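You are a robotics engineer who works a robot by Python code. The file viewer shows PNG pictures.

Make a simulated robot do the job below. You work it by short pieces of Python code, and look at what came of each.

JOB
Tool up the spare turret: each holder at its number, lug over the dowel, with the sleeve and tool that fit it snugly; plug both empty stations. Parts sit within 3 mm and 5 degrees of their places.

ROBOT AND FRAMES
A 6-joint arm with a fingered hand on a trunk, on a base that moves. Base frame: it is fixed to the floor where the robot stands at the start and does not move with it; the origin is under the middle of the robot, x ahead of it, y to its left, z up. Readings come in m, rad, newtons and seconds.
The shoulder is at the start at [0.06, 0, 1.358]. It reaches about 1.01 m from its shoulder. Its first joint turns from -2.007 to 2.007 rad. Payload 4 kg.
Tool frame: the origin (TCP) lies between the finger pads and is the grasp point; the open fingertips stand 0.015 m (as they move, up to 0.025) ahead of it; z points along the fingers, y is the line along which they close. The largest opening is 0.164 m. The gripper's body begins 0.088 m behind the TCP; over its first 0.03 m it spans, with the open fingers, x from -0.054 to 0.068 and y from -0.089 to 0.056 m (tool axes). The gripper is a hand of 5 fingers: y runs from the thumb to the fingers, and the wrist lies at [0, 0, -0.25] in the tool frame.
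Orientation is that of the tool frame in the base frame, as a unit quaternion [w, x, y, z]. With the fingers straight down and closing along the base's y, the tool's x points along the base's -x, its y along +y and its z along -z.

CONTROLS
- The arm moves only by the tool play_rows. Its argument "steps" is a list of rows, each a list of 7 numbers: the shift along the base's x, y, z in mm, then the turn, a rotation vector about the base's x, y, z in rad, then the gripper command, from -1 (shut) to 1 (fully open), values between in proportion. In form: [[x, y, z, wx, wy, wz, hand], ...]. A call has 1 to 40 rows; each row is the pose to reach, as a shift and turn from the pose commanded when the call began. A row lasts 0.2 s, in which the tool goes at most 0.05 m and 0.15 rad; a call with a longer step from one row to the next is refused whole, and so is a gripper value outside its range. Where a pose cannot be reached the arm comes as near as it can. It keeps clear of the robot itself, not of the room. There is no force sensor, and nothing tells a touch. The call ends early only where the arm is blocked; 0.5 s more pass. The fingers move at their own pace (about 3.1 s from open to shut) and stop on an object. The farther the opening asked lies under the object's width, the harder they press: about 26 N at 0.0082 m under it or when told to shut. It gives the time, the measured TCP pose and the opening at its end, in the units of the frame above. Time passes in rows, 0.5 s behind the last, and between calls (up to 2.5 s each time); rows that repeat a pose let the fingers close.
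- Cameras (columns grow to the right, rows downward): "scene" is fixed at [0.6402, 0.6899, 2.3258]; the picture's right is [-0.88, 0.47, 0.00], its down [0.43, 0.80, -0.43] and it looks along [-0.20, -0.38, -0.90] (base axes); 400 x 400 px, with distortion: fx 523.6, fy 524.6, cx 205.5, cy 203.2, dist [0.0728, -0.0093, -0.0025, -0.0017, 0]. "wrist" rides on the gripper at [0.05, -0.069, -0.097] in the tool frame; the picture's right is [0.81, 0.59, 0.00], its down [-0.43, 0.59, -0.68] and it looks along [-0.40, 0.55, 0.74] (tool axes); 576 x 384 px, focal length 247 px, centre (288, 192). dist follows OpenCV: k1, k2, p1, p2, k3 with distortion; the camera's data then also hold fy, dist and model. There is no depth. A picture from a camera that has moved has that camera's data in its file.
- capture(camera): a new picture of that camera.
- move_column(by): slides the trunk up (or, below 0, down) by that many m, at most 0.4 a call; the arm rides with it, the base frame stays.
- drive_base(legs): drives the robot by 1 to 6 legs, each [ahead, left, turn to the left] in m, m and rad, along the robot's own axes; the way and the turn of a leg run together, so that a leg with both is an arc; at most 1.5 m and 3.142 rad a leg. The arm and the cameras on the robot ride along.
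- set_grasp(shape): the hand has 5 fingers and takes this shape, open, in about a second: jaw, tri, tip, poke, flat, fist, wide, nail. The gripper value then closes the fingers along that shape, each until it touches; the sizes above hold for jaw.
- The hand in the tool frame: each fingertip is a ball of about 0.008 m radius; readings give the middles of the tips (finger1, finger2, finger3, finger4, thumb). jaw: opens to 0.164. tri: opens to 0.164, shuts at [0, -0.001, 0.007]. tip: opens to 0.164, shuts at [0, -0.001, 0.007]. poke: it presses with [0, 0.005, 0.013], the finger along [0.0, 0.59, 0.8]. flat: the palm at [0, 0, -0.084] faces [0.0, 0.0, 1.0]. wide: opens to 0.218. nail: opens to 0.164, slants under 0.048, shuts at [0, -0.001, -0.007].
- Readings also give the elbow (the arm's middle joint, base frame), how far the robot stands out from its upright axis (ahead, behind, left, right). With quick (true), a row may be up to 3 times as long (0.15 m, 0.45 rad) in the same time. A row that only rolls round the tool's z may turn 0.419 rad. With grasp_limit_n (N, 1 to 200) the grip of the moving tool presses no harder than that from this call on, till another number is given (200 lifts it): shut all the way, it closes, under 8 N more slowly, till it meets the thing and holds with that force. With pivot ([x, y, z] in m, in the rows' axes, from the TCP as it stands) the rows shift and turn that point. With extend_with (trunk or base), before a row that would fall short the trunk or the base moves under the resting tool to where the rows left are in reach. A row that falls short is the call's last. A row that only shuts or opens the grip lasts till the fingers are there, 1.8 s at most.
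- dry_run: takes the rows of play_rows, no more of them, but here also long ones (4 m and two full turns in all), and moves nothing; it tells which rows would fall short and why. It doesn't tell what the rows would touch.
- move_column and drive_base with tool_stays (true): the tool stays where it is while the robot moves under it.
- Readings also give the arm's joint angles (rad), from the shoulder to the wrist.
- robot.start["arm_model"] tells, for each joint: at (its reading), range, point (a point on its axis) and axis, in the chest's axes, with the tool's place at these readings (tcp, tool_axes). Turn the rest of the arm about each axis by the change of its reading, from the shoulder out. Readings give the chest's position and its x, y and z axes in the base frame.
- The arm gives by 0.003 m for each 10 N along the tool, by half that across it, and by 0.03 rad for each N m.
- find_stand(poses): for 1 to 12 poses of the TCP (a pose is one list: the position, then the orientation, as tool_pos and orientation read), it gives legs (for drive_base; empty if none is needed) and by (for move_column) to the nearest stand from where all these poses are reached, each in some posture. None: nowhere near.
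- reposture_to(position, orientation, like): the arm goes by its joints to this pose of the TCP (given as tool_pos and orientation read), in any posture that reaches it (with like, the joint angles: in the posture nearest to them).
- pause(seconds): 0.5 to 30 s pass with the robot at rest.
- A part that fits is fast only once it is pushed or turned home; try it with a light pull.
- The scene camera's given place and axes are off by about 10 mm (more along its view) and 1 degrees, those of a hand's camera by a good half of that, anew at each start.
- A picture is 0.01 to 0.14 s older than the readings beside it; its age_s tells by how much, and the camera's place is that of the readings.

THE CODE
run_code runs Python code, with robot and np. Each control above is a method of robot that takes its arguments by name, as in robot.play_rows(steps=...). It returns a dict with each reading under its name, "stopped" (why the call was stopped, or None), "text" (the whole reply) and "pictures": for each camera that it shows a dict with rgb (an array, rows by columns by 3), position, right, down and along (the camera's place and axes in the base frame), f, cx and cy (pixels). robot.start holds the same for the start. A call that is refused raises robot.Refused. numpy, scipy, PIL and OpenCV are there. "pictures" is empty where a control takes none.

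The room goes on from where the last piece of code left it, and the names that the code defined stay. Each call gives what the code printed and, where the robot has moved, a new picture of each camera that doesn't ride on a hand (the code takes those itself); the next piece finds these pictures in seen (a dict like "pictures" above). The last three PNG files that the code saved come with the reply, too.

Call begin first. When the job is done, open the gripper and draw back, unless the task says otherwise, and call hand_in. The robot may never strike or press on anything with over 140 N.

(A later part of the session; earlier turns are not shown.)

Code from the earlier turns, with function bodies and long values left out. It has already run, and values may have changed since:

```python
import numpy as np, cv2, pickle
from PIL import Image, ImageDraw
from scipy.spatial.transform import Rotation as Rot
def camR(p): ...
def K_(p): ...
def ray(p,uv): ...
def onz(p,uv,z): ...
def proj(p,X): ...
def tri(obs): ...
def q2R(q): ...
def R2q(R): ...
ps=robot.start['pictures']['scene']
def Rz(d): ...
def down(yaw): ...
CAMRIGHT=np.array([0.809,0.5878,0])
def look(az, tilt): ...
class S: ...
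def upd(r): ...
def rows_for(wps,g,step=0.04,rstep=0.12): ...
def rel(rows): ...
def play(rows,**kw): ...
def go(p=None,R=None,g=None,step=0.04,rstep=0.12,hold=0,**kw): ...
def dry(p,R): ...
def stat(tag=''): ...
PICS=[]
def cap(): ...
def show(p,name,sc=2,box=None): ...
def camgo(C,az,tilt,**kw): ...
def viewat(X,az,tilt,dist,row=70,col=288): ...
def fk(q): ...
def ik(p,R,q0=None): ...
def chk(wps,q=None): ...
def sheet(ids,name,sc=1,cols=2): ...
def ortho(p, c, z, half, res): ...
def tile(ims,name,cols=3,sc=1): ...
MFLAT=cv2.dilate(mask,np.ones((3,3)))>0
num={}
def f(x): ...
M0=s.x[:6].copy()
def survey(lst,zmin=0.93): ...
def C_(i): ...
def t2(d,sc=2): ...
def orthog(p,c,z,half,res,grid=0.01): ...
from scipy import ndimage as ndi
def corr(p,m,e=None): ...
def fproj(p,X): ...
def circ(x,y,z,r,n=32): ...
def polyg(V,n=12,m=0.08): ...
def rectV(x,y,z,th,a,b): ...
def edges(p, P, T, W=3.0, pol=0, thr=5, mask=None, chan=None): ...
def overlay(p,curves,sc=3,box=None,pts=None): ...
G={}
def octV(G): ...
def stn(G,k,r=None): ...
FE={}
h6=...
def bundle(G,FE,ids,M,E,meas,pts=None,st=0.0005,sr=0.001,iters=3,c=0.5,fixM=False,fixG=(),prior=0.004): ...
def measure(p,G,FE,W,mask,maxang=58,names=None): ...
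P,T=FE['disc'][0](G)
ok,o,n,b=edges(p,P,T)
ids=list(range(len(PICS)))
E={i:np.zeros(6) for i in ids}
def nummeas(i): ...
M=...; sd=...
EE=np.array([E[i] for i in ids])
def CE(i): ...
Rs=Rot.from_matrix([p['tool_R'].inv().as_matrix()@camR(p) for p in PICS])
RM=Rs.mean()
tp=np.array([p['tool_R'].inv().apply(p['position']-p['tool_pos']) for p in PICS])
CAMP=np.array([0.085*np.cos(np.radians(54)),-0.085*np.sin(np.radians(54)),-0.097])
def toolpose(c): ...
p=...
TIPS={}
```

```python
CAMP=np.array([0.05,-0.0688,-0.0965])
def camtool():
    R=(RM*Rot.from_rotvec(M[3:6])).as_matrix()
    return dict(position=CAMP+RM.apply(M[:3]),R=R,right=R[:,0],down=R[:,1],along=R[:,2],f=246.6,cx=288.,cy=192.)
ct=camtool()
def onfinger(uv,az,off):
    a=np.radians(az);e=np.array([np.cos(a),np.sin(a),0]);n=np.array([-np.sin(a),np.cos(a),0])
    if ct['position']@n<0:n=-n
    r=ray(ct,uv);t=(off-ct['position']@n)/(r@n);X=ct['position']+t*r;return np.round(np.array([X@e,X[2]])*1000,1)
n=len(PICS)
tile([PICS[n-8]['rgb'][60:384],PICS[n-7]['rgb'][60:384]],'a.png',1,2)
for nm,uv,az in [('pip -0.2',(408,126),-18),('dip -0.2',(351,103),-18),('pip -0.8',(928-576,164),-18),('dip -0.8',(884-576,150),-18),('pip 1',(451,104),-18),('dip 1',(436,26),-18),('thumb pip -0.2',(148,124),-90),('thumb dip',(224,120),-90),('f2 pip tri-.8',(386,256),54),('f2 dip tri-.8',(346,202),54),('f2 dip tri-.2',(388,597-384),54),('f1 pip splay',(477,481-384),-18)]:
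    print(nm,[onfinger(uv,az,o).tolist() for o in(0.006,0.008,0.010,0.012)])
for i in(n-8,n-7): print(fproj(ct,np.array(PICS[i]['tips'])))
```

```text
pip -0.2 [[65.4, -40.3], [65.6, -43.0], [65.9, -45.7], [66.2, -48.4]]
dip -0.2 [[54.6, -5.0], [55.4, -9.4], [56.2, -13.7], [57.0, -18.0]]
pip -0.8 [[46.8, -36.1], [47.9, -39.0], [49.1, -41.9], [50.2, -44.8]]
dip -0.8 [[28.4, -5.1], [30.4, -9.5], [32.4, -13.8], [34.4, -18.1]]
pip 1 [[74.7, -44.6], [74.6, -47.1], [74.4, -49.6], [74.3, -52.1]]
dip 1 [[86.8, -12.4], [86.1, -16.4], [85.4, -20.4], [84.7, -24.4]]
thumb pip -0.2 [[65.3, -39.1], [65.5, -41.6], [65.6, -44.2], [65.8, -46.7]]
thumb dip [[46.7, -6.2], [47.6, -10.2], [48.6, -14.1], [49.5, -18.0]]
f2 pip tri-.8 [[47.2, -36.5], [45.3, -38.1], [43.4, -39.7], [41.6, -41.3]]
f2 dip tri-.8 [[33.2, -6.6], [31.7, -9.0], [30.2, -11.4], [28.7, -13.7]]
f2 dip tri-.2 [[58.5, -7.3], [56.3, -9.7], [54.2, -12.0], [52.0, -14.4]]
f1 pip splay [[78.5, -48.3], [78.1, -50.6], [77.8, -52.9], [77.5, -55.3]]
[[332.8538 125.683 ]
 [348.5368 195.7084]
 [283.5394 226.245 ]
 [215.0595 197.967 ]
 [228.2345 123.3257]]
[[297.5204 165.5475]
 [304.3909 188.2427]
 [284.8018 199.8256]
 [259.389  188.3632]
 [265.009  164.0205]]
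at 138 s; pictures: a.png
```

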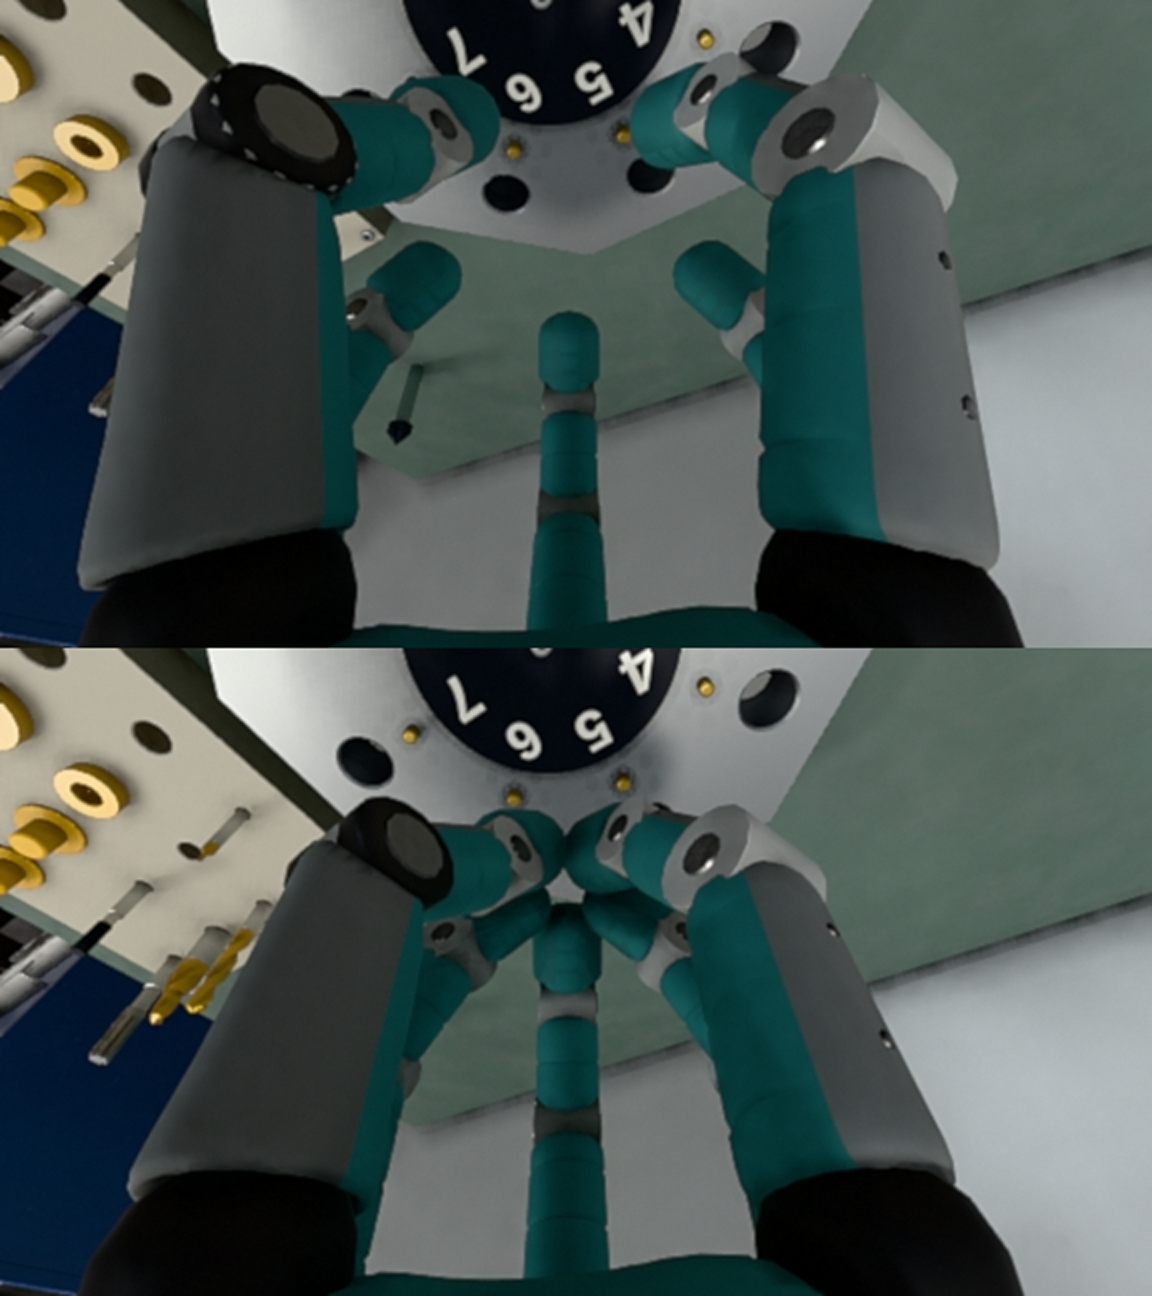

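```python
for uv in [(665,175),(850,485),(670,215)]: print([onz(ps,np.array(uv)/3,z) for z in(1.1,1.2)])
def ikb(P,R,bx,by,dz):
    a=np.arctan2(P[1]-by,P[0]-bx-0.06)
    return ik(np.array(P)-[bx,by,dz],R,[-a,0.7,0,2.0,0,0.5,0.0])
pts={'s1lo':(0.27,-0.04,0.86),'s1hi':(0.27,-0.04,0.93),'s2':(0.313,0.045,0.86),'s8':(0.3,-0.13,0.86),'s5':(0.52,-0.06,0.86),'T3':(0.552,0.406,0.83),'T7':(0.30,0.216,0.835),'T6':(0.315,0.4,0.835)}
for bx,by,dz in[(0,0,0),(-0.1,0.1,-0.1),(-0.15,0.12,-0.12),(-0.12,0.15,-0.15),(-0.1,0.2,-0.1),(-0.15,0.2,-0.1)]:
    out=[]
    for k,P in pts.items():
        q,m,e=ikb(P,down(np.degrees(np.arctan2(P[1]-by,P[0]-bx-0.06))-90),bx,by,dz);out.append(f'{k}:{q[3]:.2f}/{q[5]:.2f}'+('X' if e>1e-3 else ''))
    print(bx,by,dz,*out)
upd(robot.set_grasp(shape='flat'));S.g=1
go([0.42,-0.05,1.05],down(-200)*Rot.from_rotvec(CAMRIGHT*np.radians(-15)));p=cap();show(p,'a.png')
go([0.40,0.15,1.05],down(-90));go([0.36,0.3,1.05],down(70)*Rot.from_rotvec(CAMRIGHT*np.radians(-10)));p=cap();show(p,'b.png');stat()
```

```text
[array([ 0.0986, -0.2179,  1.1   ]), array([ 0.1428, -0.1439,  1.2   ])]
[array([0.1222, 0.167 , 1.1   ]), array([0.1644, 0.2096, 1.2   ])]
[array([ 0.118 , -0.1728,  1.1   ]), array([ 0.1606, -0.1024,  1.2   ])]
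0 0 0 s1lo:2.48/-0.38 s1hi:2.62/-0.25 s2:2.38/-0.25 s8:2.35/-0.22 s5:1.84/0.24 T3:1.04/0.68 T7:2.18/-0.11 T6:1.75/0.25
-0.1 0.1 -0.1 s1lo:2.35/0.12 s1hi:2.41/0.28 s2:2.30/0.15 s8:2.14/0.26 s5:1.54/0.61 T3:1.08/0.81 T7:2.26/0.11 T6:1.93/0.34
-0.15 0.12 -0.12 s1lo:2.21/0.26 s1hi:2.26/0.41 s2:2.16/0.29 s8:2.00/0.39 s5:1.32/0.76 T3:0.87/0.95 T7:2.16/0.24 T6:1.87/0.42
-0.12 0.15 -0.15 s1lo:2.28/0.30 s1hi:2.31/0.47 s2:2.26/0.31 s8:2.04/0.43 s5:1.44/0.75 T3:1.17/0.84 T7:2.30/0.22 T6:2.03/0.38
-0.1 0.2 -0.1 s1lo:2.20/0.22 s1hi:2.26/0.36 s2:2.22/0.21 s8:1.94/0.38 s5:1.39/0.69 T3:1.30/0.69 T7:2.31/0.07 T6:2.11/0.22
-0.15 0.2 -0.1 s1lo:2.08/0.30 s1hi:2.13/0.43 s2:2.08/0.30 s8:1.82/0.46 s5:1.16/0.81 T3:1.04/0.83 T7:2.17/0.18 T6:1.98/0.31
 pos [0.3597 0.3002 1.0505] err mm [-0.3  0.2  0.5] rot err deg [ 0.03 -0.06  0.12] gap 0.0001 j [-0.679, 0.51, 0.0, 2.189, 0.403, 0.459, -2.48] t 152.1
at 152 s; pictures: scene, a.png, b.png
```

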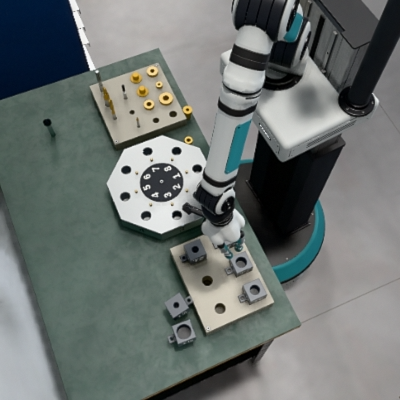

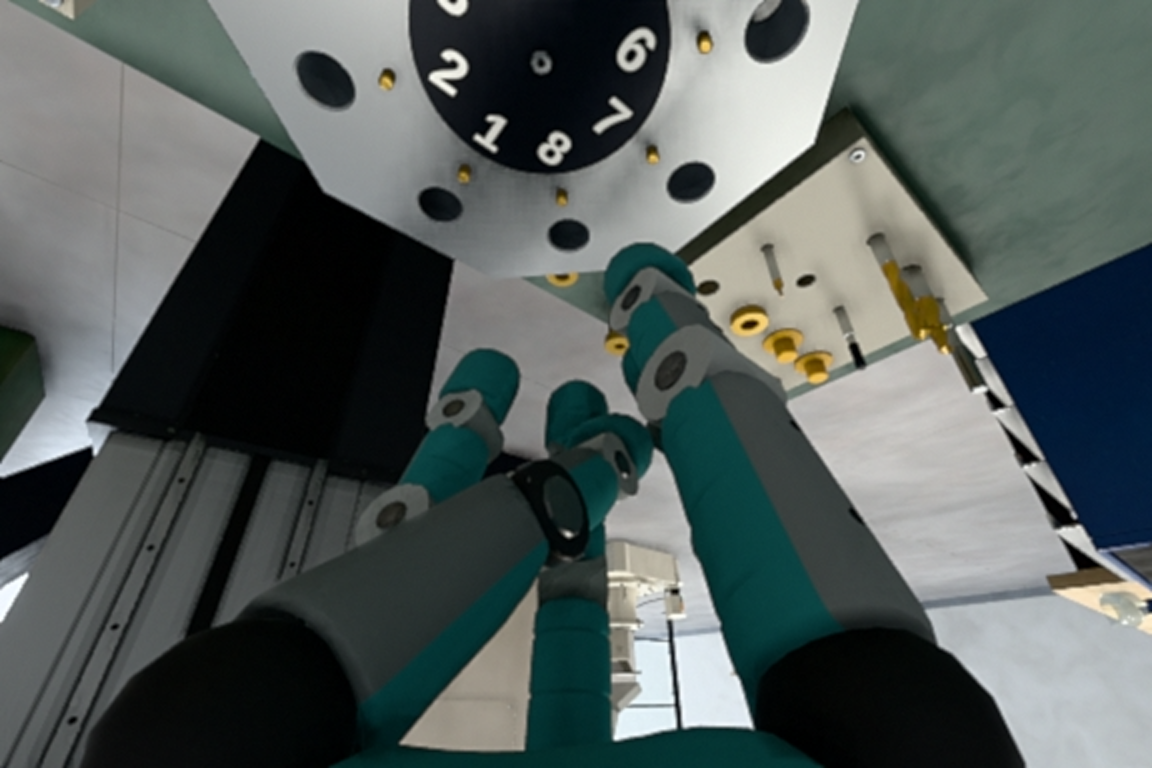

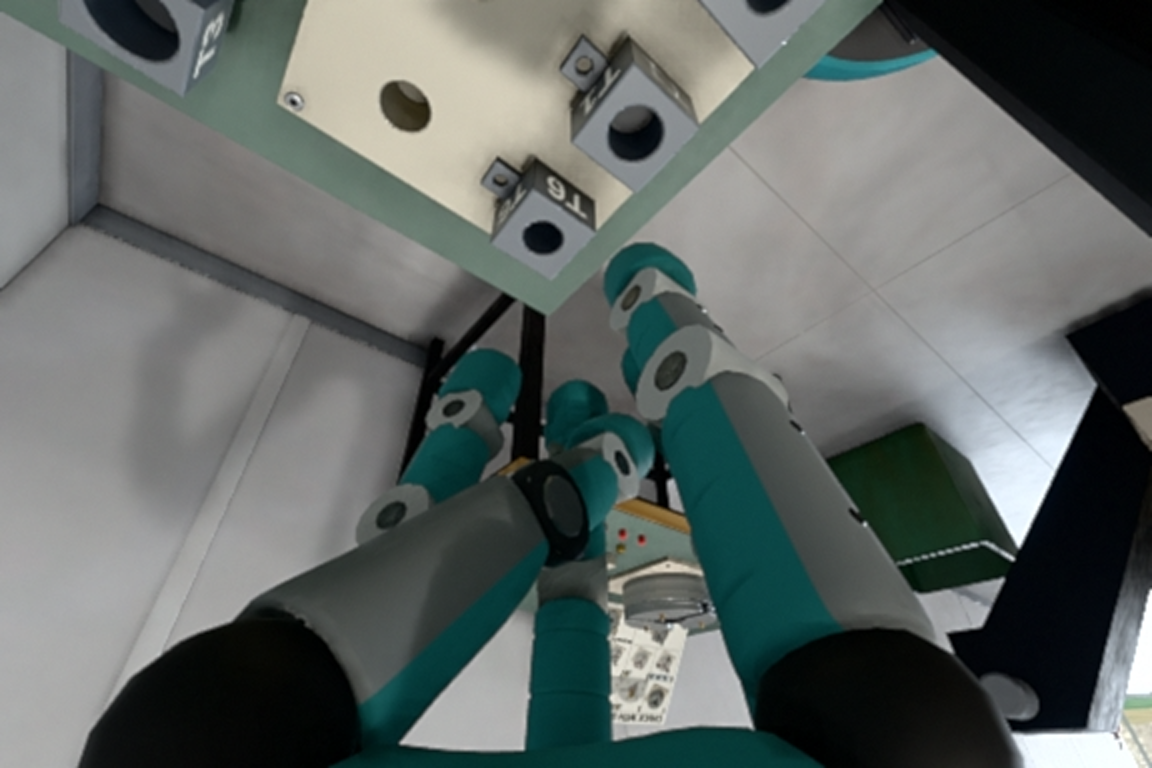

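```python
R=down(55)*Rot.from_rotvec(CAMRIGHT*np.radians(-45))
print(chk([([0.25,0.72,1.10],R)]))
go([0.25,0.72,1.10],R);p=cap();Image.fromarray(p['rgb'][::-1,::-1]).resize((1728,1152),Image.BICUBIC).save('a.png');stat()
```

```text
(array([-1.15,  0.9 ,  0.  ,  1.49,  1.36,  0.52, -2.54]), np.float64(0.45), np.float64(0.0))
 pos [0.2499 0.7204 1.1001] err mm [-0.1  0.4  0.1] rot err deg [-0.53  0.02  0.15] gap 0.0001 j [-1.147, 0.888, 0.0, 1.504, 1.353, 0.52, -2.541] t 154.7
at 155 s; pictures: scene, a.png
```

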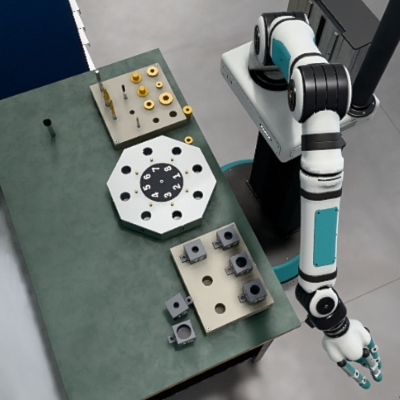

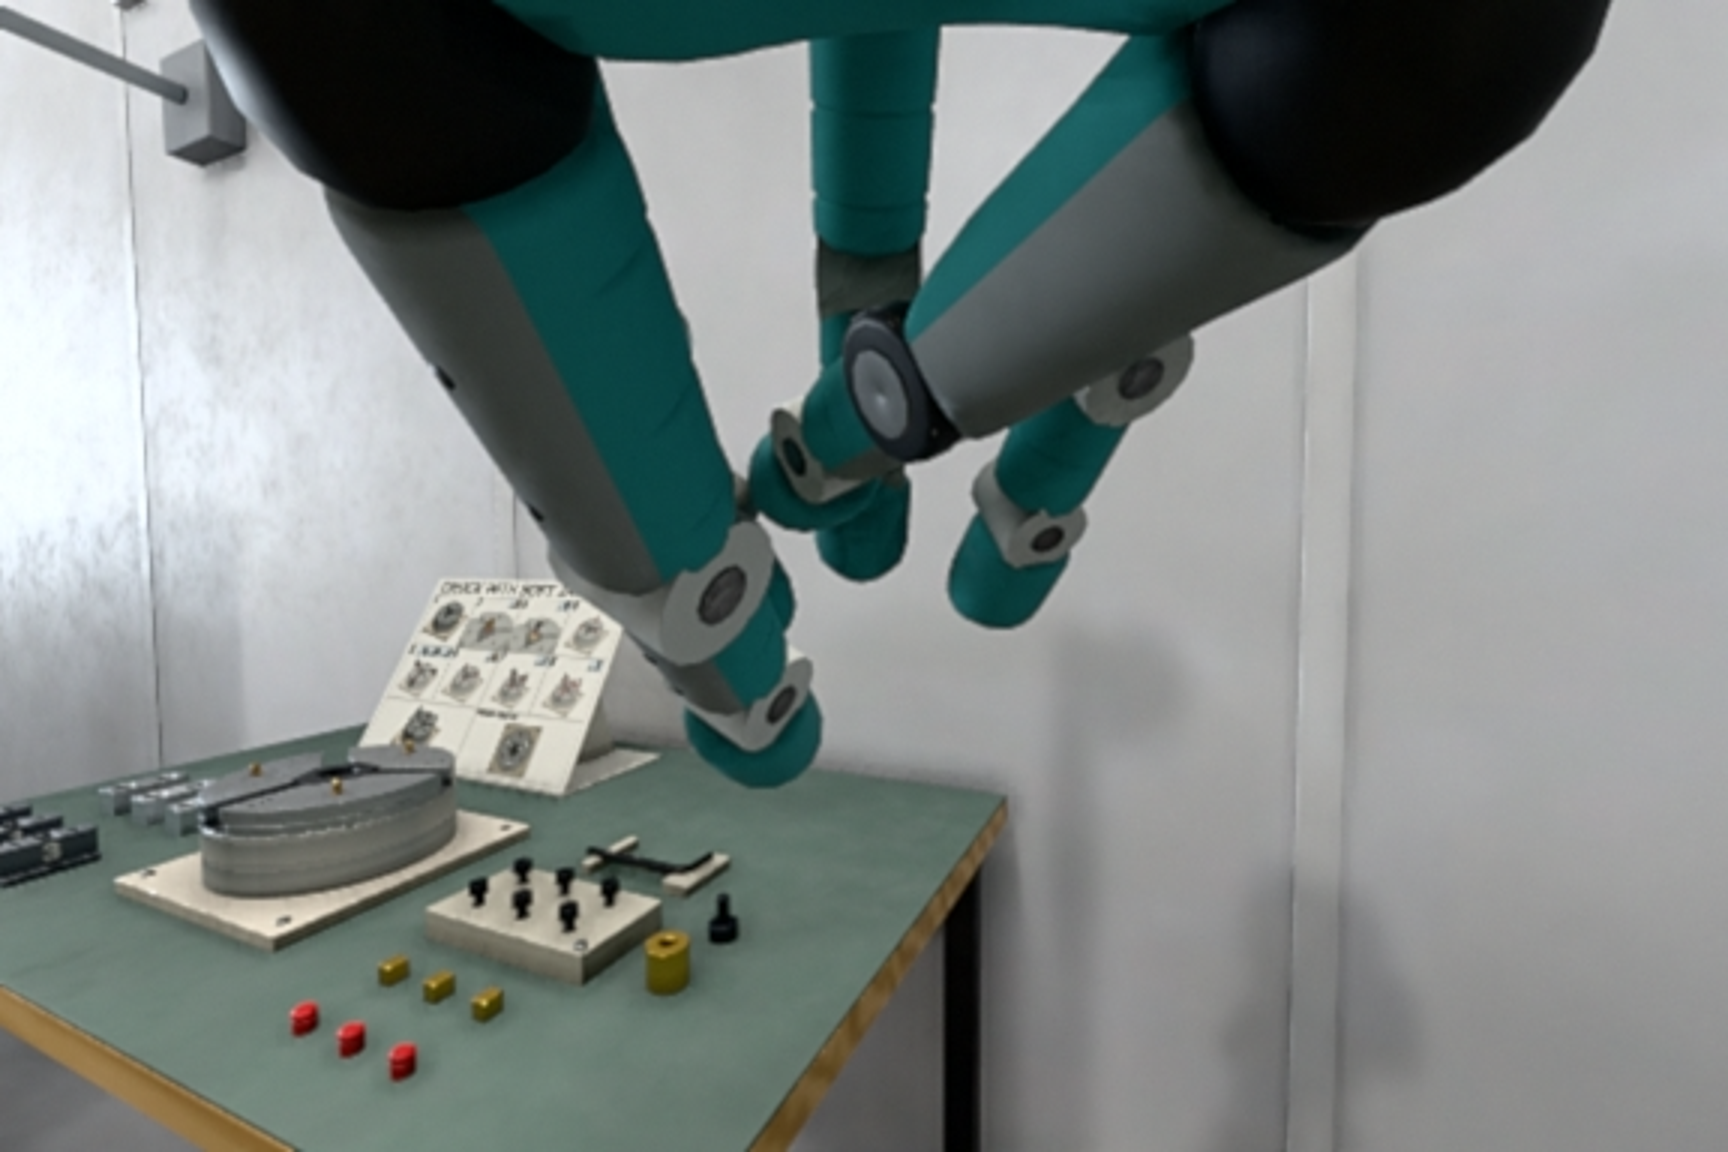

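```python
go([0.36,0.3,1.10],down(0));go([0.45,0.05,1.12],down(-90))
r=upd(robot.drive_base(legs=[[-0.15,0.12,0]]));print(r['text'])
r=upd(robot.move_column(by=-0.12));print(r['text'])
S.cp=S.pos.copy();S.cR=S.R
```

```text
t: 162.8
tool_pos: [0.3007, 0.169, 1.1205]
orientation: [0.0, 0.707, 0.707, 0.0]
finger_gap: 0.0001
shape: flat
fingertips: [[0.0247, -0.0031, 0.0151], [0.0142, 0.0203, 0.0143], [-0.013, 0.0221, 0.0163], [-0.0264, -0.0022, 0.016], [-0.0007, 0.026, -0.0097]]
joint angles: [-0.124, 0.281, 0.0, 2.271, -0.002, 0.59, 0.124]
elbow: [0.0441, 0.1366, 1.6856]
trunk travel left (down, up): [-0.886, 0.104]
robot x, y, heading: [-0.152, 0.1188, -0.0]
stands out: [0.506, 0.329, 0.308, 0.308]
chest position: [-0.1473, 0.1209, 1.3569]
chest axes: [[1.0, 0.0, -0.0008], [0.0, 1.0, -0.0013], [0.0008, 0.0013, 1.0]]
t: 164.8
tool_pos: [0.3008, 0.1681, 1.0007]
orientation: [0.0, 0.707, 0.707, 0.0]
finger_gap: 0.0001
shape: flat
fingertips: [[0.0247, -0.0031, 0.0151], [0.0142, 0.0203, 0.0143], [-0.013, 0.0221, 0.0163], [-0.0264, -0.0022, 0.016], [-0.0007, 0.026, -0.0097]]
joint angles: [-0.124, 0.279, 0.0, 2.272, -0.002, 0.59, 0.126]
elbow: [0.0459, 0.1369, 1.567]
trunk travel left (down, up): [-0.766, 0.224]
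robot x, y, heading: [-0.152, 0.1188, -0.0]
stands out: [0.506, 0.329, 0.308, 0.308]
chest position: [-0.1489, 0.1206, 1.2374]
chest axes: [[1.0, -0.0001, -0.001], [0.0001, 1.0, -0.001], [0.001, 0.001, 1.0]]
at 165 s; pictures: scene
```

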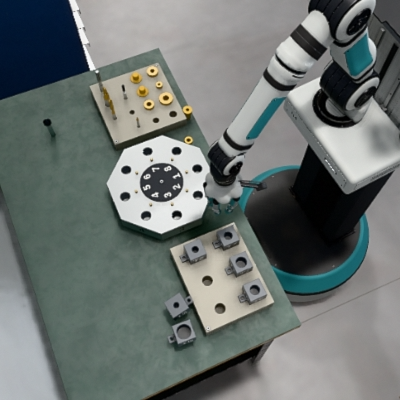

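```python
h7=r'''
FAZ=np.radians([-18,54,126,198,-90])
def fingers(tips):
    # spheres (centre, radius) in the tool frame
    out=[]
    for j,t in enumerate(np.array(tips)):
        r=np.hypot(t[0],t[1])*1000;e=np.array([np.cos(FAZ[j]),np.sin(FAZ[j]),0])
        rs=[6,14,41,90,119]
        dr=np.interp(r,rs,[23,31,55.5,86,102] if j<4 else [14,22,48,86,102]);dz=np.interp(r,rs,[-10,-10,-10,-16,-25])
        pr=np.interp(r,rs,[41,47,65.5,74.5,78]);pz=np.interp(r,rs,[-38,-39,-42,-48,-51])
        J=[t,e*dr/1000+[0,0,dz/1000],e*pr/1000+[0,0,pz/1000],e*0.046+[0,0,-0.097]];rad=[0.0085,0.0088,0.0098,0.0115]
        for a in range(3):
            for s in np.linspace(0,1,7 if a<2 else 12): out.append((*(J[a]*(1-s)+J[a+1]*s),rad[a]*(1-s)+rad[a+1]*s))
    return np.array(out)
def tipsfor(gap,shape='jaw'):
    r=np.full(5,gap/2+0.008);z=np.full(5,0.007)
    if shape=='tri': r[[0,3]]=0.119;z[[0,3]]=-0.011
    return np.c_[r*np.cos(FAZ),r*np.sin(FAZ),z]
_u,_v=np.meshgrid(np.arange(576),np.arange(384))
def handmask(tips,grow=0.0012,only=None):
    ct=camtool();d=np.stack([(_u-288)/246.6,(_v-192)/246.6,np.ones(_u.shape)],-1)[::2,::2];d/=np.linalg.norm(d,axis=-1,keepdims=True);d=d@ct['R'].T
    m=np.zeros(d.shape[:2],bool);F=fingers(tips).reshape(5,-1,4)
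    for j in (only or range(5)):
        for s in F[j]:
            c=s[:3]-ct['position'];L=np.linalg.norm(c);m|=(d@c)>np.sqrt(max(L*L-(s[3]+grow)**2,0))
    m=cv2.resize(m.astype(np.uint8),(576,384),interpolation=cv2.INTER_NEAREST)>0;m[365:]=True
    return m
def posefit(p,cam_fn,curves_fn,x0,sig,mask,Ws=(4,2.5,1.5,1.5),c=0.5,xp=None):
    # curves_fn(x,cam) -> list of (P,T,pol,sel,mask,weight); cam_fn(x) -> camera
    x=np.array(x0,float);xp=x.copy() if xp is None else np.array(xp,float);sig=np.array(sig,float)
    for W in Ws:
        cam=cam_fn(x);ms=[]
        for j,cv in enumerate(curves_fn(x,cam)):
            P,T,pol,sel,mk,wt=cv[:6]
            if not sel.any(): continue
            ok,o,n,b=edges(cam,P,T,W,pol,3,mask if mk is None else mk,cv[6] if len(cv)>6 else None);ok&=sel
            if ok.any(): ms.append((j,ok,o[ok],n[ok],wt*np.minimum(b[ok]/12,1)))
        if not ms: return x,None
        O=np.vstack([m[2] for m in ms]);N=np.vstack([m[3] for m in ms]);w0=np.concatenate([m[4] for m in ms])
        def res(x):
            cam=cam_fn(x);cs=curves_fn(x,cam)
            return ((fproj(cam,np.vstack([cs[m[0]][0][m[1]] for m in ms]))-O)*N).sum(1)
        r=res(x);J=np.array([(res(x+np.eye(len(x))[j]*1e-6)-r)/1e-6 for j in range(len(x))]).T
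        dx=np.zeros(len(x));cc=max(c,W*0.3)
        for it in range(6):
            rr=r+J@dx;w=w0/(1+(rr/cc)**2)/0.4**2
            H=J.T@(J*w[:,None])+np.diag(1/sig**2);dx=dx-np.linalg.solve(H,J.T@(w*rr)+(x+dx-xp)/sig**2)
        x=x+dx;rr=r+J@dx
    return x,dict(n=len(rr),inl=int((abs(rr)<0.6).sum()),med=float(np.median(abs(rr))),sd=np.sqrt(np.diag(np.linalg.inv(H))),O=O,r=rr,cov=np.linalg.inv(H))
def locate(p,mask=None,names=None,sig=(0.001,0.002),Ws=(4,2.5,1.5,1.5),e0=None):
    mask=handmask(p['tips']) if mask is None else mask
    c0=corr(p,M);cur=[]
    for f in (names or MAP):
        P,T=FE[f][0](G);d=P-c0['position'];d/=np.linalg.norm(d,axis=1,keepdims=True)
        sel=(d@c0['along']>0.3)&(-d[:,2]>np.cos(np.radians(62)))
        if sel.any(): cur.append((P,T,FE[f][2],sel,None,1.))
    e,info=posefit(p,lambda e:corr(p,M,e),lambda e,c:cur,S.e0 if e0 is None else e0,[sig[0]]*3+[sig[1]]*3,mask,Ws)
    p['e']=e;p['cam']=corr(p,M,e);p['tp'],p['tR']=toolpose(p['cam']);p['info']=info
    return p
def rep(p):
    i=p['info'];print(f"pic {p['id']} n {i['n']}/{i['inl']} med {i['med']:.2f} e",np.round(p['e']*1000,1),'sd',np.round(i['sd']*1000,1),'| true-cmd',np.round((p['tp']-p['cp'])*1000,1),np.round(np.degrees((p['tR']*p['cR'].inv()).as_rotvec()),2))
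'''
open('h7.py','w').write(h7); exec(h7)
S.e0=np.zeros(6)
MAP=[f for f in FE if FE[f][2] is not None]
go([0.40,0.05,1.0],down(-90),hold=2);p=cap();locate(p,MFLAT,sig=(0.004,0.006),Ws=(6,4,2.5,1.5,1.5));rep(p)
go([0.42,0.207,0.93],down(-94.6),hold=2);p=cap();locate(p,MFLAT,sig=(0.004,0.006),Ws=(6,4,2.5,1.5,1.5));rep(p)
upd(robot.set_grasp(shape='jaw'));go(g=-0.13,hold=2);stat();p=cap();locate(p,sig=(0.004,0.006));rep(p)
q=dict(p['cam']);q['rgb']=p['rgb'].copy();mk=handmask(p['tips']);q['rgb'][mk^ndi.binary_erosion(mk)]=(255,255,0)
show(overlay(q,[FE[f][0](G)[0] for f in MAP],2),'a.png',1)
```

```text
pic 42 n 320/274 med 0.26 e [ 0.4 -0.1 -1.2 -0.7  0.5  0.4] sd [0.3 0.2 0.2 0.5 0.8 0.3] | true-cmd [ 0.1 -0.3 -0.9] [-0.02  0.09  0.07]
pic 43 n 198/152 med 0.29 e [-1.4 -1.3 -0.8 -0.1 -2.9  1.9] sd [0.3 0.2 0.2 0.7 1.2 0.3] | true-cmd [-1.4 -0.8 -0.5] [ 0.11 -0.31  0.18]
 pos [0.4197 0.2068 0.93  ] err mm [-0.3 -0.2  0. ] rot err deg [0.   0.   0.14] gap 0.0725 j [-0.168, 0.67, 0.0, 1.859, 0.003, 0.611, 0.241] t 171.2
pic 44 n 174/129 med 0.32 e [-1.4 -1.2 -1.  -1.  -3.5  3.2] sd [0.2 0.2 0.2 0.6 1.  0.4] | true-cmd [-1.1 -0.6 -0.8] [ 0.1  -0.34  0.26]
at 171 s; pictures: scene, a.png
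```

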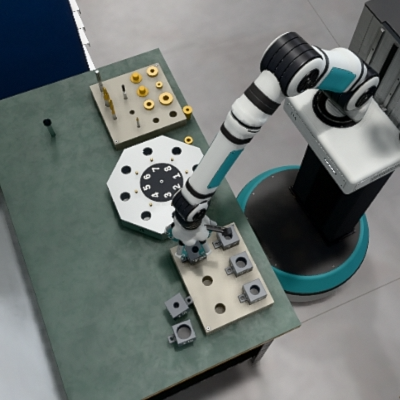

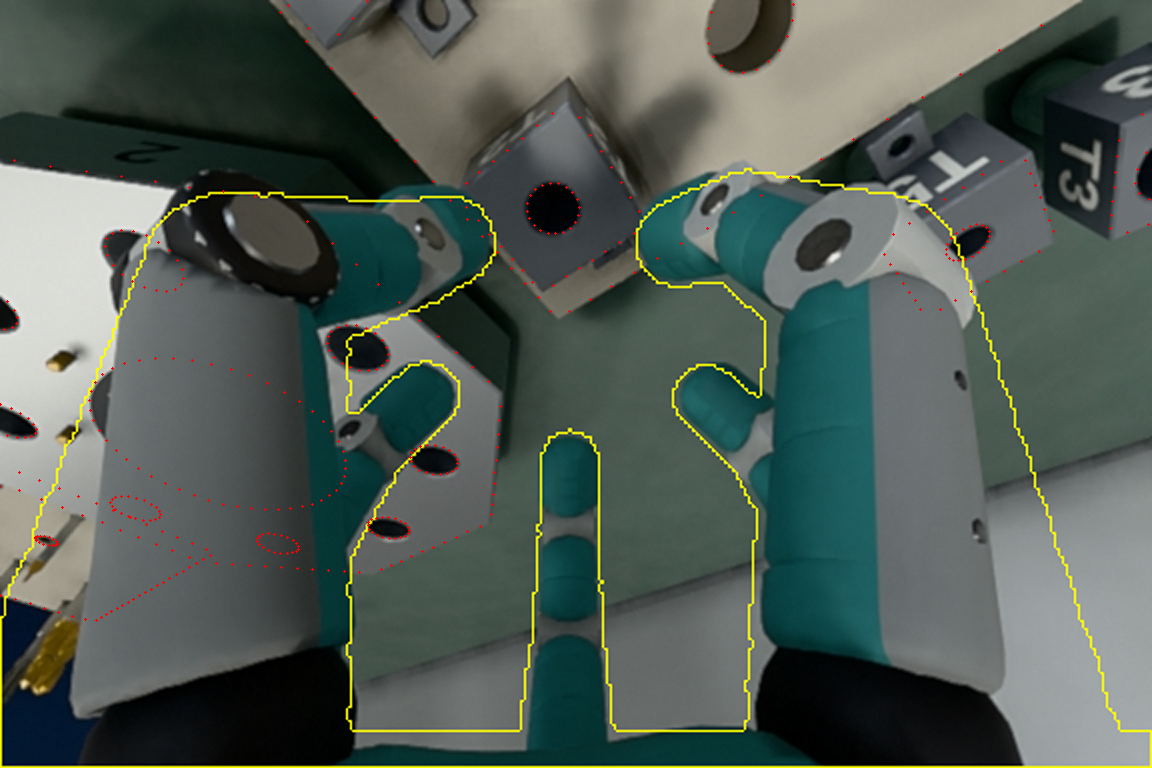

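```python
h7=h7.replace("rad=[0.0085,0.0088,0.0098,0.0115]","rad=[0.0085,0.0090,0.0098,0.0105] if j<4 else [0.0100,0.0105,0.0112,0.0115]");exec(h7);open('h7.py','w').write(h7)
h8=r'''
def snap(mask=None,names=None,pr=True,**kw):
    p=cap();locate(p,mask,names,**kw)
    if pr: rep(p)
    return p
def ov(p,name='a.png',extra=(),sc=2,box=None,names=None):
    im=overlay(p['cam'],[FE[f][0](G)[0] for f in (MAP if names is None else names)]+list(extra),sc,box)
    if name: show(im,name,1)
    return im
def hgrasp(k,thumb_at_lug=False,depth=0.012):
    x,y,z,th,_=G[k];a=th+(np.pi if thumb_at_lug else 0)
    return np.array([x+0.0037*np.cos(a),y+0.0037*np.sin(a),z-depth+0.007]),down(np.degrees(a)-90)
'''
open('h8.py','w').write(h8); exec(h8)
S.e0=np.zeros(6)
P,R=hgrasp('T2');print(P)
go(P+[0,0,0.03],R,step=0.02,hold=1);p=snap()
off=p['tp']-p['cp']
go(P-off+[0,0,0.02],R,step=0.01);go(P-off,R,step=0.008,hold=1);stat();p=snap();print('to target',(p['tp']-P)*1000);ov(p)
```

```text
[0.4137 0.2068 0.8351]
pic 45 n 115/85 med 0.21 e [-0.3 -0.2  0.7  3.4 -0.9  0.3] sd [0.1 0.1 0.1 0.8 0.9 0.6] | true-cmd [-0.3 -0.8 -1.4] [ 0.32 -0.16  0.11]
 pos [0.4136 0.2075 0.8355] err mm [-0.4 -0.1 -1. ] rot err deg [0.   0.   0.16] gap 0.0726 j [-0.171, 0.874, 0.0, 1.812, 0.005, 0.452, 0.244] t 174.4
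pic 46 n 80/58 med 0.23 e [-0.2 -0.3 -0.7  0.5 -1.  -2.5] sd [0.2 0.2 0.1 0.9 1.2 0.8] | true-cmd [-1.3  0.2 -1.1] [ 0.16 -0.05  0.04]
to target [-0.9889  0.9455  0.3687]
at 174 s; pictures: scene, a.png
```

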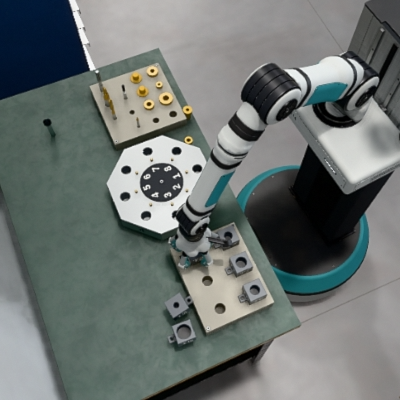

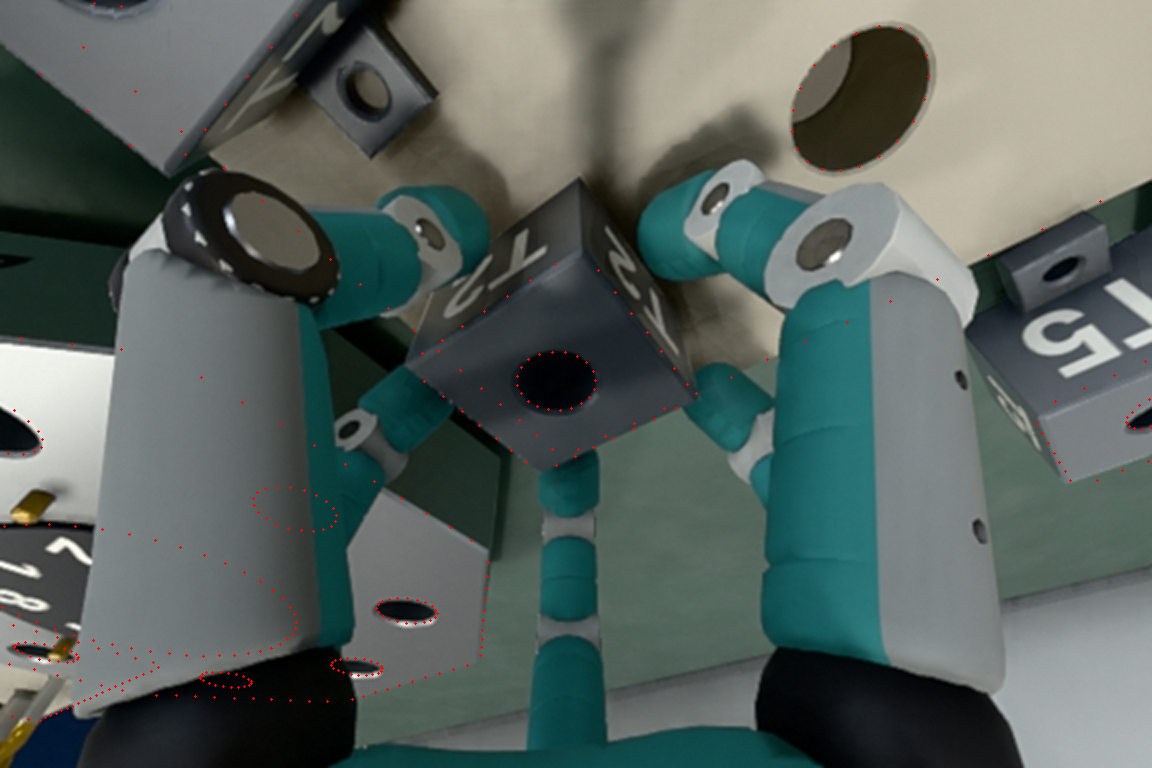

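```python
h9=r'''
HH=0.042
def holder_curves(k,x,cam,R0h):
    # x: position of top centre (3) and small rotation (3) in the frame of cam; R0h nominal orientation (x axis = lug)
    R=(Rot.from_rotvec(x[3:6])*R0h).as_matrix();w=G['hw'][0]
    V=rectV(0,0,0,0,w,w);Vb=V-[0,0,HH];out=[]
    cl=R.T@(cam['position']-x[:3])
    P,T=polyg(V,14,0.1);out.append((P,T,0,np.ones(len(P),bool),1.))
    P,T=circ(0,0,0,G[k][4]+0.0001,28);out.append((P,T,1,np.ones(len(P),bool),0.5))
    nr=np.array([[1,0,0],[0,1,0],[-1,0,0],[0,-1,0.]]);fv=nr@cl>w+0.002
    P,T=polyg(Vb,12,0.1);out.append((P,T,0,np.repeat(fv,12),1.))
    for i in range(4):
        t=np.linspace(0.12,0.88,10)[:,None];P=V[i]+(Vb[i]-V[i])*t;T=np.tile([0,0,-1.],(10,1))
        out.append((P,T,0,np.full(10,fv[i] or fv[i-1]),1.))
    return [(P@R.T+x[:3],T@R.T,pol,sel,None,wt) for P,T,pol,sel,wt in out]
def fit_holder_hand(p,k,lugdir=90,x0=None,show_=None):
    ct=camtool();ct['rgb']=p['rgb']
    R0h=Rot.from_rotvec([0,0,np.radians(lugdir)])*Rot.from_rotvec([np.pi,0,0])
    sgn=np.sign(lugdir)
    x0=np.array([0,-0.0037,-0.005,0,0,0.]) if x0 is None else x0
    mk=handmask(p['tips'],only=[0,4])
    x,info=posefit(p,lambda x:ct,lambda x,c:holder_curves(k,x,c,R0h),x0,[0.004]*3+[0.06]*3,mk,Ws=(6,4,2.5,1.5,1.5))
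    if show_: show(overlay(ct,[c[0][c[3]] for c in holder_curves(k,x,ct,R0h)],5,(180,40,400,270),info['O']),show_,1)
    print('in hand mm',np.round(x[:3]*1000,2),'deg',np.round(np.degrees(x[3:]),2),'n',info['n'],info['inl'],'med %.2f'%info['med'],'sd',np.round(np.degrees(info['sd'][3:]),2))
    return x,Rot.from_rotvec(x[3:6])*R0h
def world_of(p,x,Rh):
    X=p['tp']+p['tR'].apply(x[:3]);R=p['tR']*Rh;m=R.as_matrix()
    print('world',X,'tilt x,y deg',np.round(np.degrees(m[:2,2]),2),'yaw %.2f'%np.degrees(np.arctan2(m[1,0],m[0,0])))
    return X,R
'''
open('h9.py','w').write(h9); exec(h9)
x,Rh=fit_holder_hand(p,'T2',show_='a.png');world_of(p,x,Rh);print(G['T2'],np.degrees(G['T2'][3]))
MAP=[f for f in MAP if not f.startswith('T2')]
go(S.cp+[0.001,-0.0009,0],hold=1)
go(g=-1,hold=2);stat();print(S.r['fingertips'])
p=snap();x,Rh=fit_holder_hand(p,'T2',show_='b.png');world_of(p,x,Rh)
go(S.cp+[0,0,0.012],step=0.004,hold=1);stat();print(S.r['fingertips'])
p=snap();x,Rh=fit_holder_hand(p,'T2',x0=x,show_='c.png');world_of(p,x,Rh)
```

```text
in hand mm [-1.06 -1.9  -3.62] deg [-0.46 -2.8   0.65] n 109 87 med 0.29 sd [0.12 0.15 0.11]
world [0.4107 0.2069 0.8391] tilt x,y deg [-0.27  2.67] yaw -5.23
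[ 0.41    0.2071  0.8401 -0.0806  0.0101] -4.618720083595483
 pos [0.4144 0.2054 0.835 ] err mm [-0.6 -1.3 -1.5] rot err deg [0.08 0.08 0.16] gap 0.0574 j [-0.168, 0.878, 0.0, 1.806, 0.009, 0.456, 0.237] t 177.5
[[0.031, -0.0092, 0.0058], [0.0149, 0.0265, 0.006], [-0.0165, 0.0263, 0.0048], [-0.0307, -0.0098, 0.0062], [0.0001, -0.0376, 0.0058]]
pic 47 n 40/35 med 0.12 e [ 0.9  0.8 -0.3 -1.4  1.2 -3.1] sd [0.2 0.2 0.1 1.1 1.4 0.9] | true-cmd [-0.8 -0.1 -1.9] [0.02 0.17 0.03]
in hand mm [ 0.87 -4.42 -5.44] deg [-0.84 -0.27 -0.34] n 98 86 med 0.26 sd [0.15 0.16 0.1 ]
world [0.4098 0.2078 0.8401] tilt x,y deg [-0.65  0.31] yaw -4.25
 pos [0.4149 0.2067 0.8485] err mm [-0.1  0.  -0. ] rot err deg [ 0.08 -0.08  0.16] gap 0.0575 j [-0.169, 0.845, 0.0, 1.824, 0.003, 0.468, 0.244] t 179.5
[[0.0326, -0.0095, 0.0061], [0.016, 0.0262, 0.0047], [-0.0165, 0.0263, 0.0048], [-0.0309, -0.0095, 0.0059], [0.0001, -0.0376, 0.0058]]
pic 48 n 58/43 med 0.32 e [-0.2 -1.1 -1.4  3.6 -2.7 -0.5] sd [0.2 0.1 0.1 0.9 1.  0.5] | true-cmd [-0.7  0.3 -0.6] [ 0.29 -0.24  0.05]
in hand mm [ 1.21 -5.58 -5.79] deg [-0.3  -0.43 -0.15] n 99 82 med 0.22 sd [0.18 0.14 0.1 ]
world [0.4088 0.2086 0.8537] tilt x,y deg [-0.51  0.17] yaw -4.42
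at 179 s; pictures: scene, a.png, b.png, c.png
```

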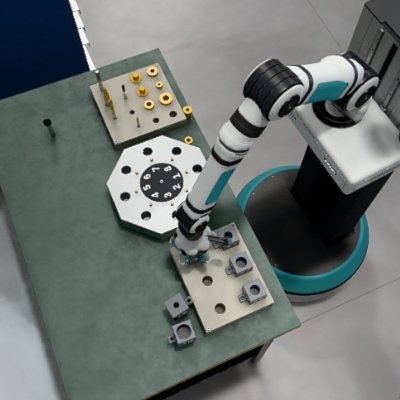

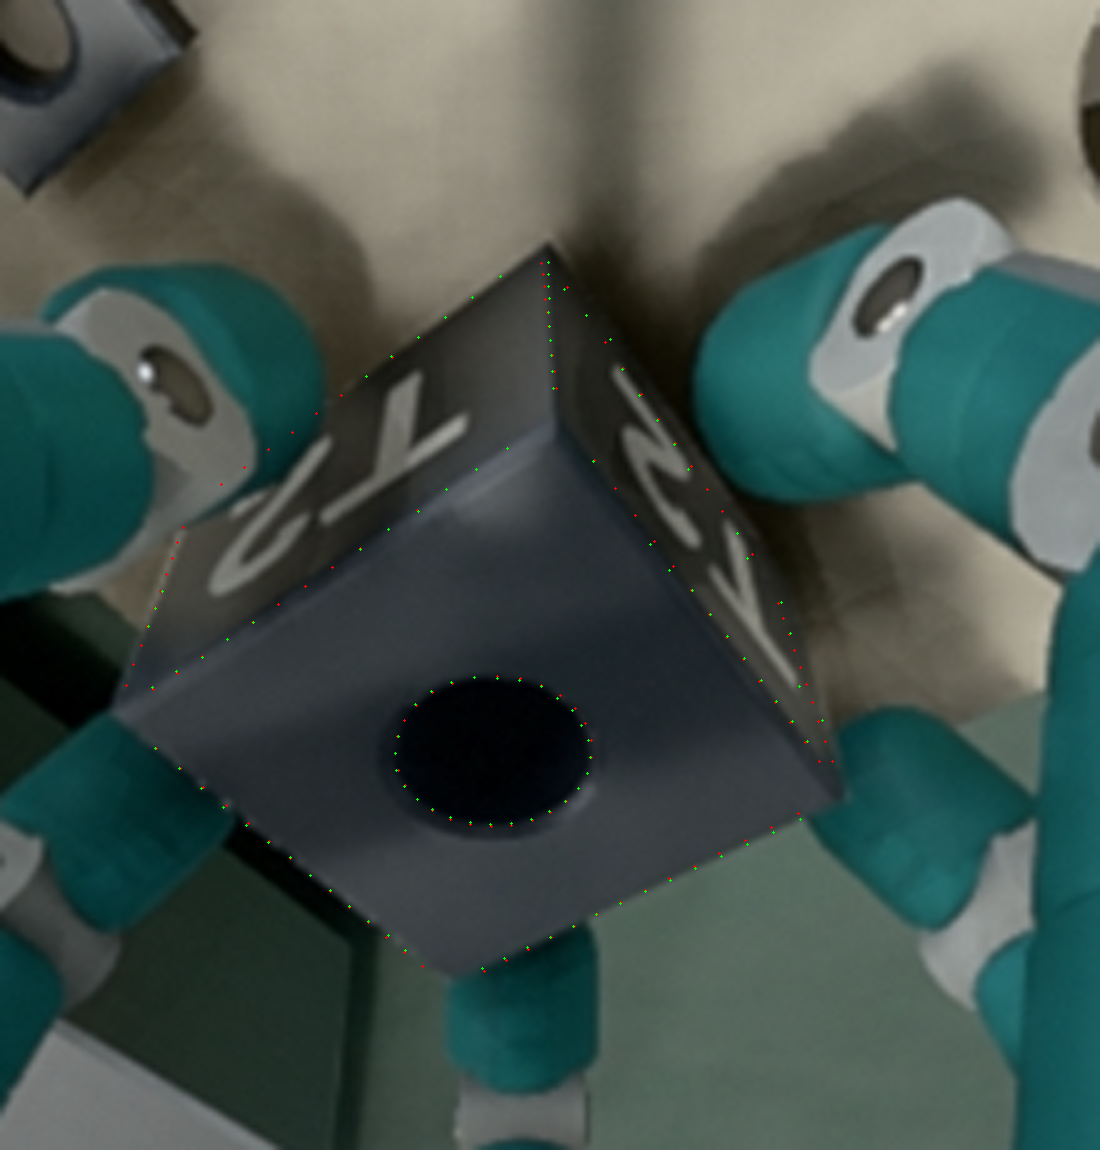

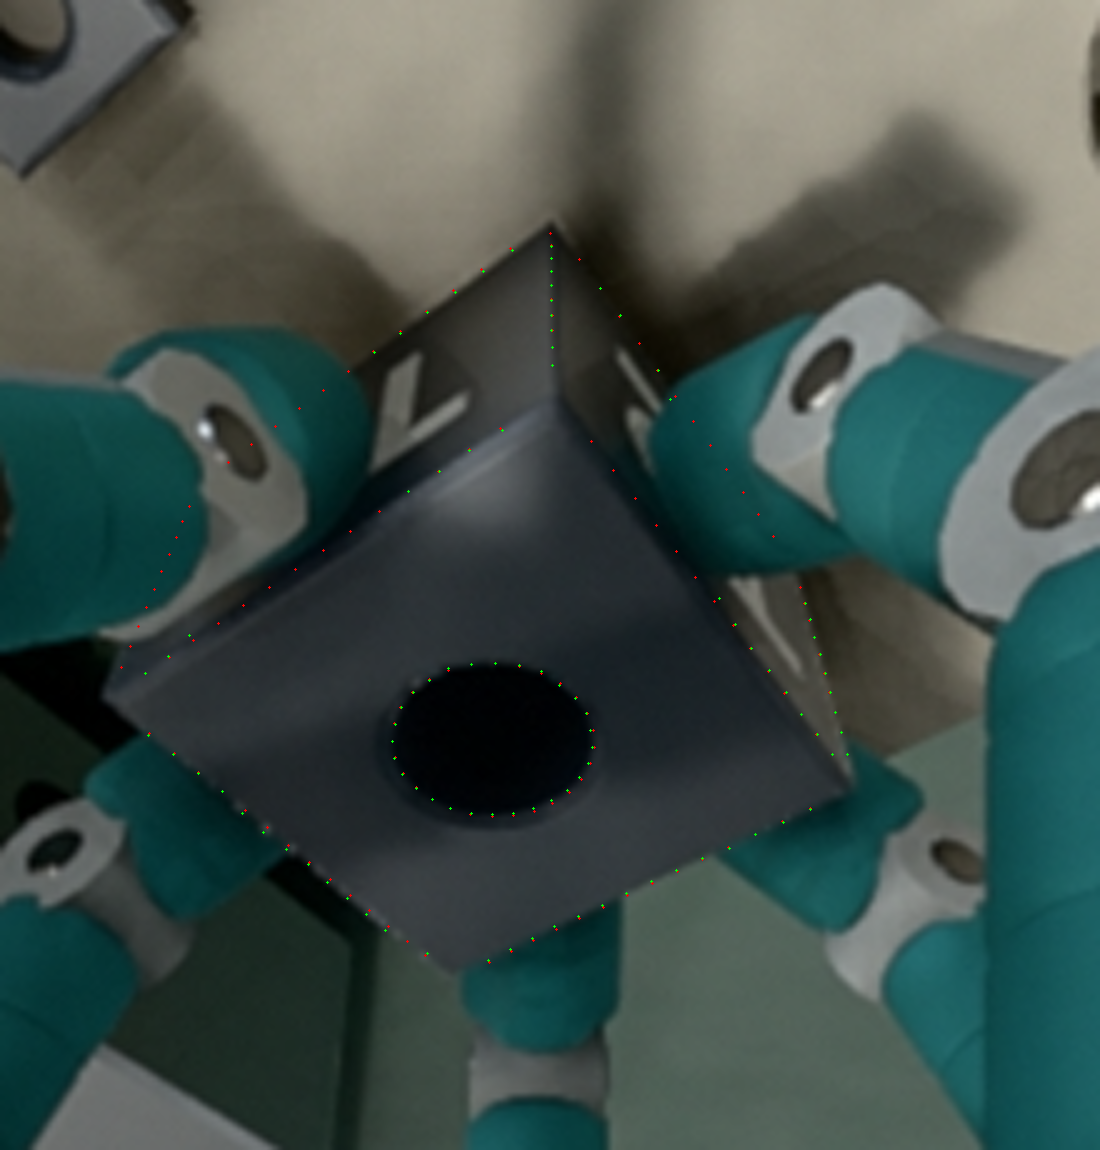

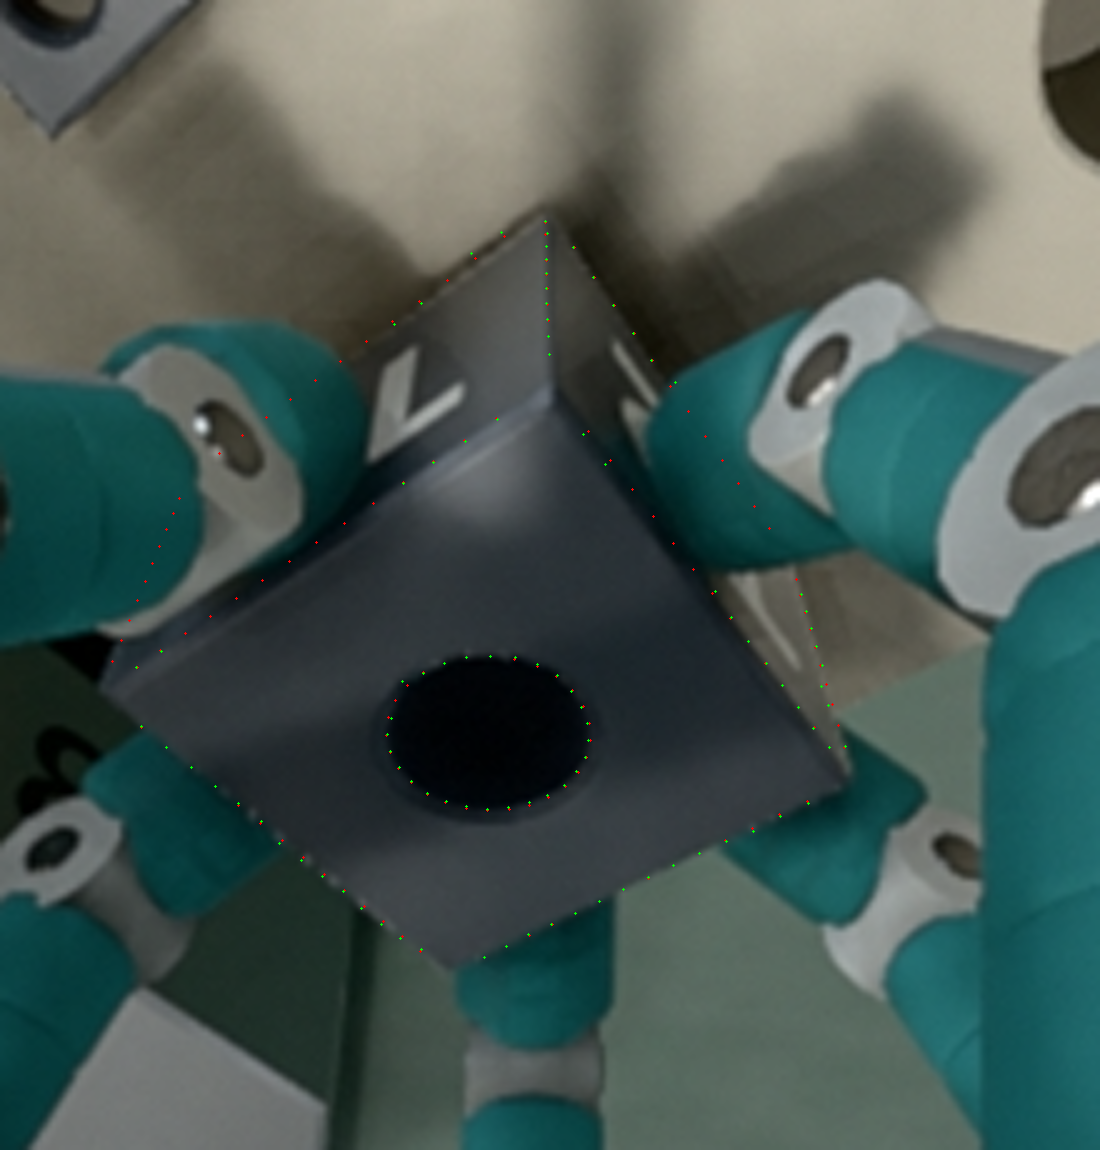

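```python
go(S.cp+[0,0,0.04],step=0.008);go([S.cp[0],S.cp[1],0.945],step=0.02,hold=1);stat()
p=snap();x,Rh=fit_holder_hand(p,'T2',x0=x,show_='a.png');world_of(p,x,Rh)
def lugyaw(k): return np.degrees(G['tur'][3])-(k-1)*45+180
def hand_for(Xtop,yaw,x,Rh):
    Rt=Rz(yaw)*Rh.inv(); return np.array(Xtop)-Rt.apply(x[:3]),Rt
B=stn(G,2);P,R=hand_for([B[0],B[1],0.95],lugyaw(2),x,Rh);print(P,chk([(P,R)]))
go(P,R,step=0.025,hold=1)
P,R=hand_for([B[0],B[1],0.915],lugyaw(2),x,Rh);go(P,R,step=0.01,hold=1);stat()
p=snap();x,Rh=fit_holder_hand(p,'T2',x0=x,show_='b.png');X,Rw=world_of(p,x,Rh);print(B,lugyaw(2)-360);ov(p,'c.png')
```

```text
pos [0.4159 0.2063 0.9444] err mm [ 0.9 -0.4 -0.6] rot err deg [ 0.08 -0.08  0.16] gap 0.0579 j [-0.168, 0.628, 0.0, 1.883, 0.003, 0.625, 0.243] t 182.2
pic 49 n 148/108 med 0.35 e [-0.2 -1.1 -0.7  0.5 -3.6  0.6] sd [0.2 0.2 0.1 0.6 0.9 0.4] | true-cmd [ 0.3 -0.5 -2.1] [ 0.12 -0.26  0.3 ]
in hand mm [ 1.11 -5.49 -4.96] deg [-0.75 -0.95  0.19] n 98 85 med 0.31 sd [0.15 0.15 0.1 ]
world [0.4099 0.2077 0.9478] tilt x,y deg [-0.93  0.88] yaw -4.51
[0.3162 0.04   0.945 ] (array([0.21, 0.46, 0.  , 2.21, 0.04, 0.48, 0.62]), np.float64(0.36), np.float64(0.0))
 pos [0.316  0.0389 0.9103] err mm [-0.2 -1.1  0.3] rot err deg [-0.17  0.12  0.32] gap 0.0576 j [0.208, 0.55, 0.0, 2.189, 0.051, 0.403, 0.604] t 185.7
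pic 50 n 156/114 med 0.33 e [ 1.  -0.6 -0.5  1.1 -1.   0.2] sd [0.2 0.2 0.3 0.9 0.9 0.6] | true-cmd [ 0.2 -0.2 -0.8] [-0.08  0.09  0.25]
in hand mm [ 1.12 -4.51 -5.1 ] deg [ 1.26 -0.22 -0.19] n 83 59 med 0.28 sd [0.15 0.2  0.11]
world [0.3143 0.0438 0.9143] tilt x,y deg [ 0.85 -1.91] yaw -49.00
[0.3135 0.0448 0.8232] -49.65000385937901
at 186 s; pictures: scene, a.png, b.png, c.png
```

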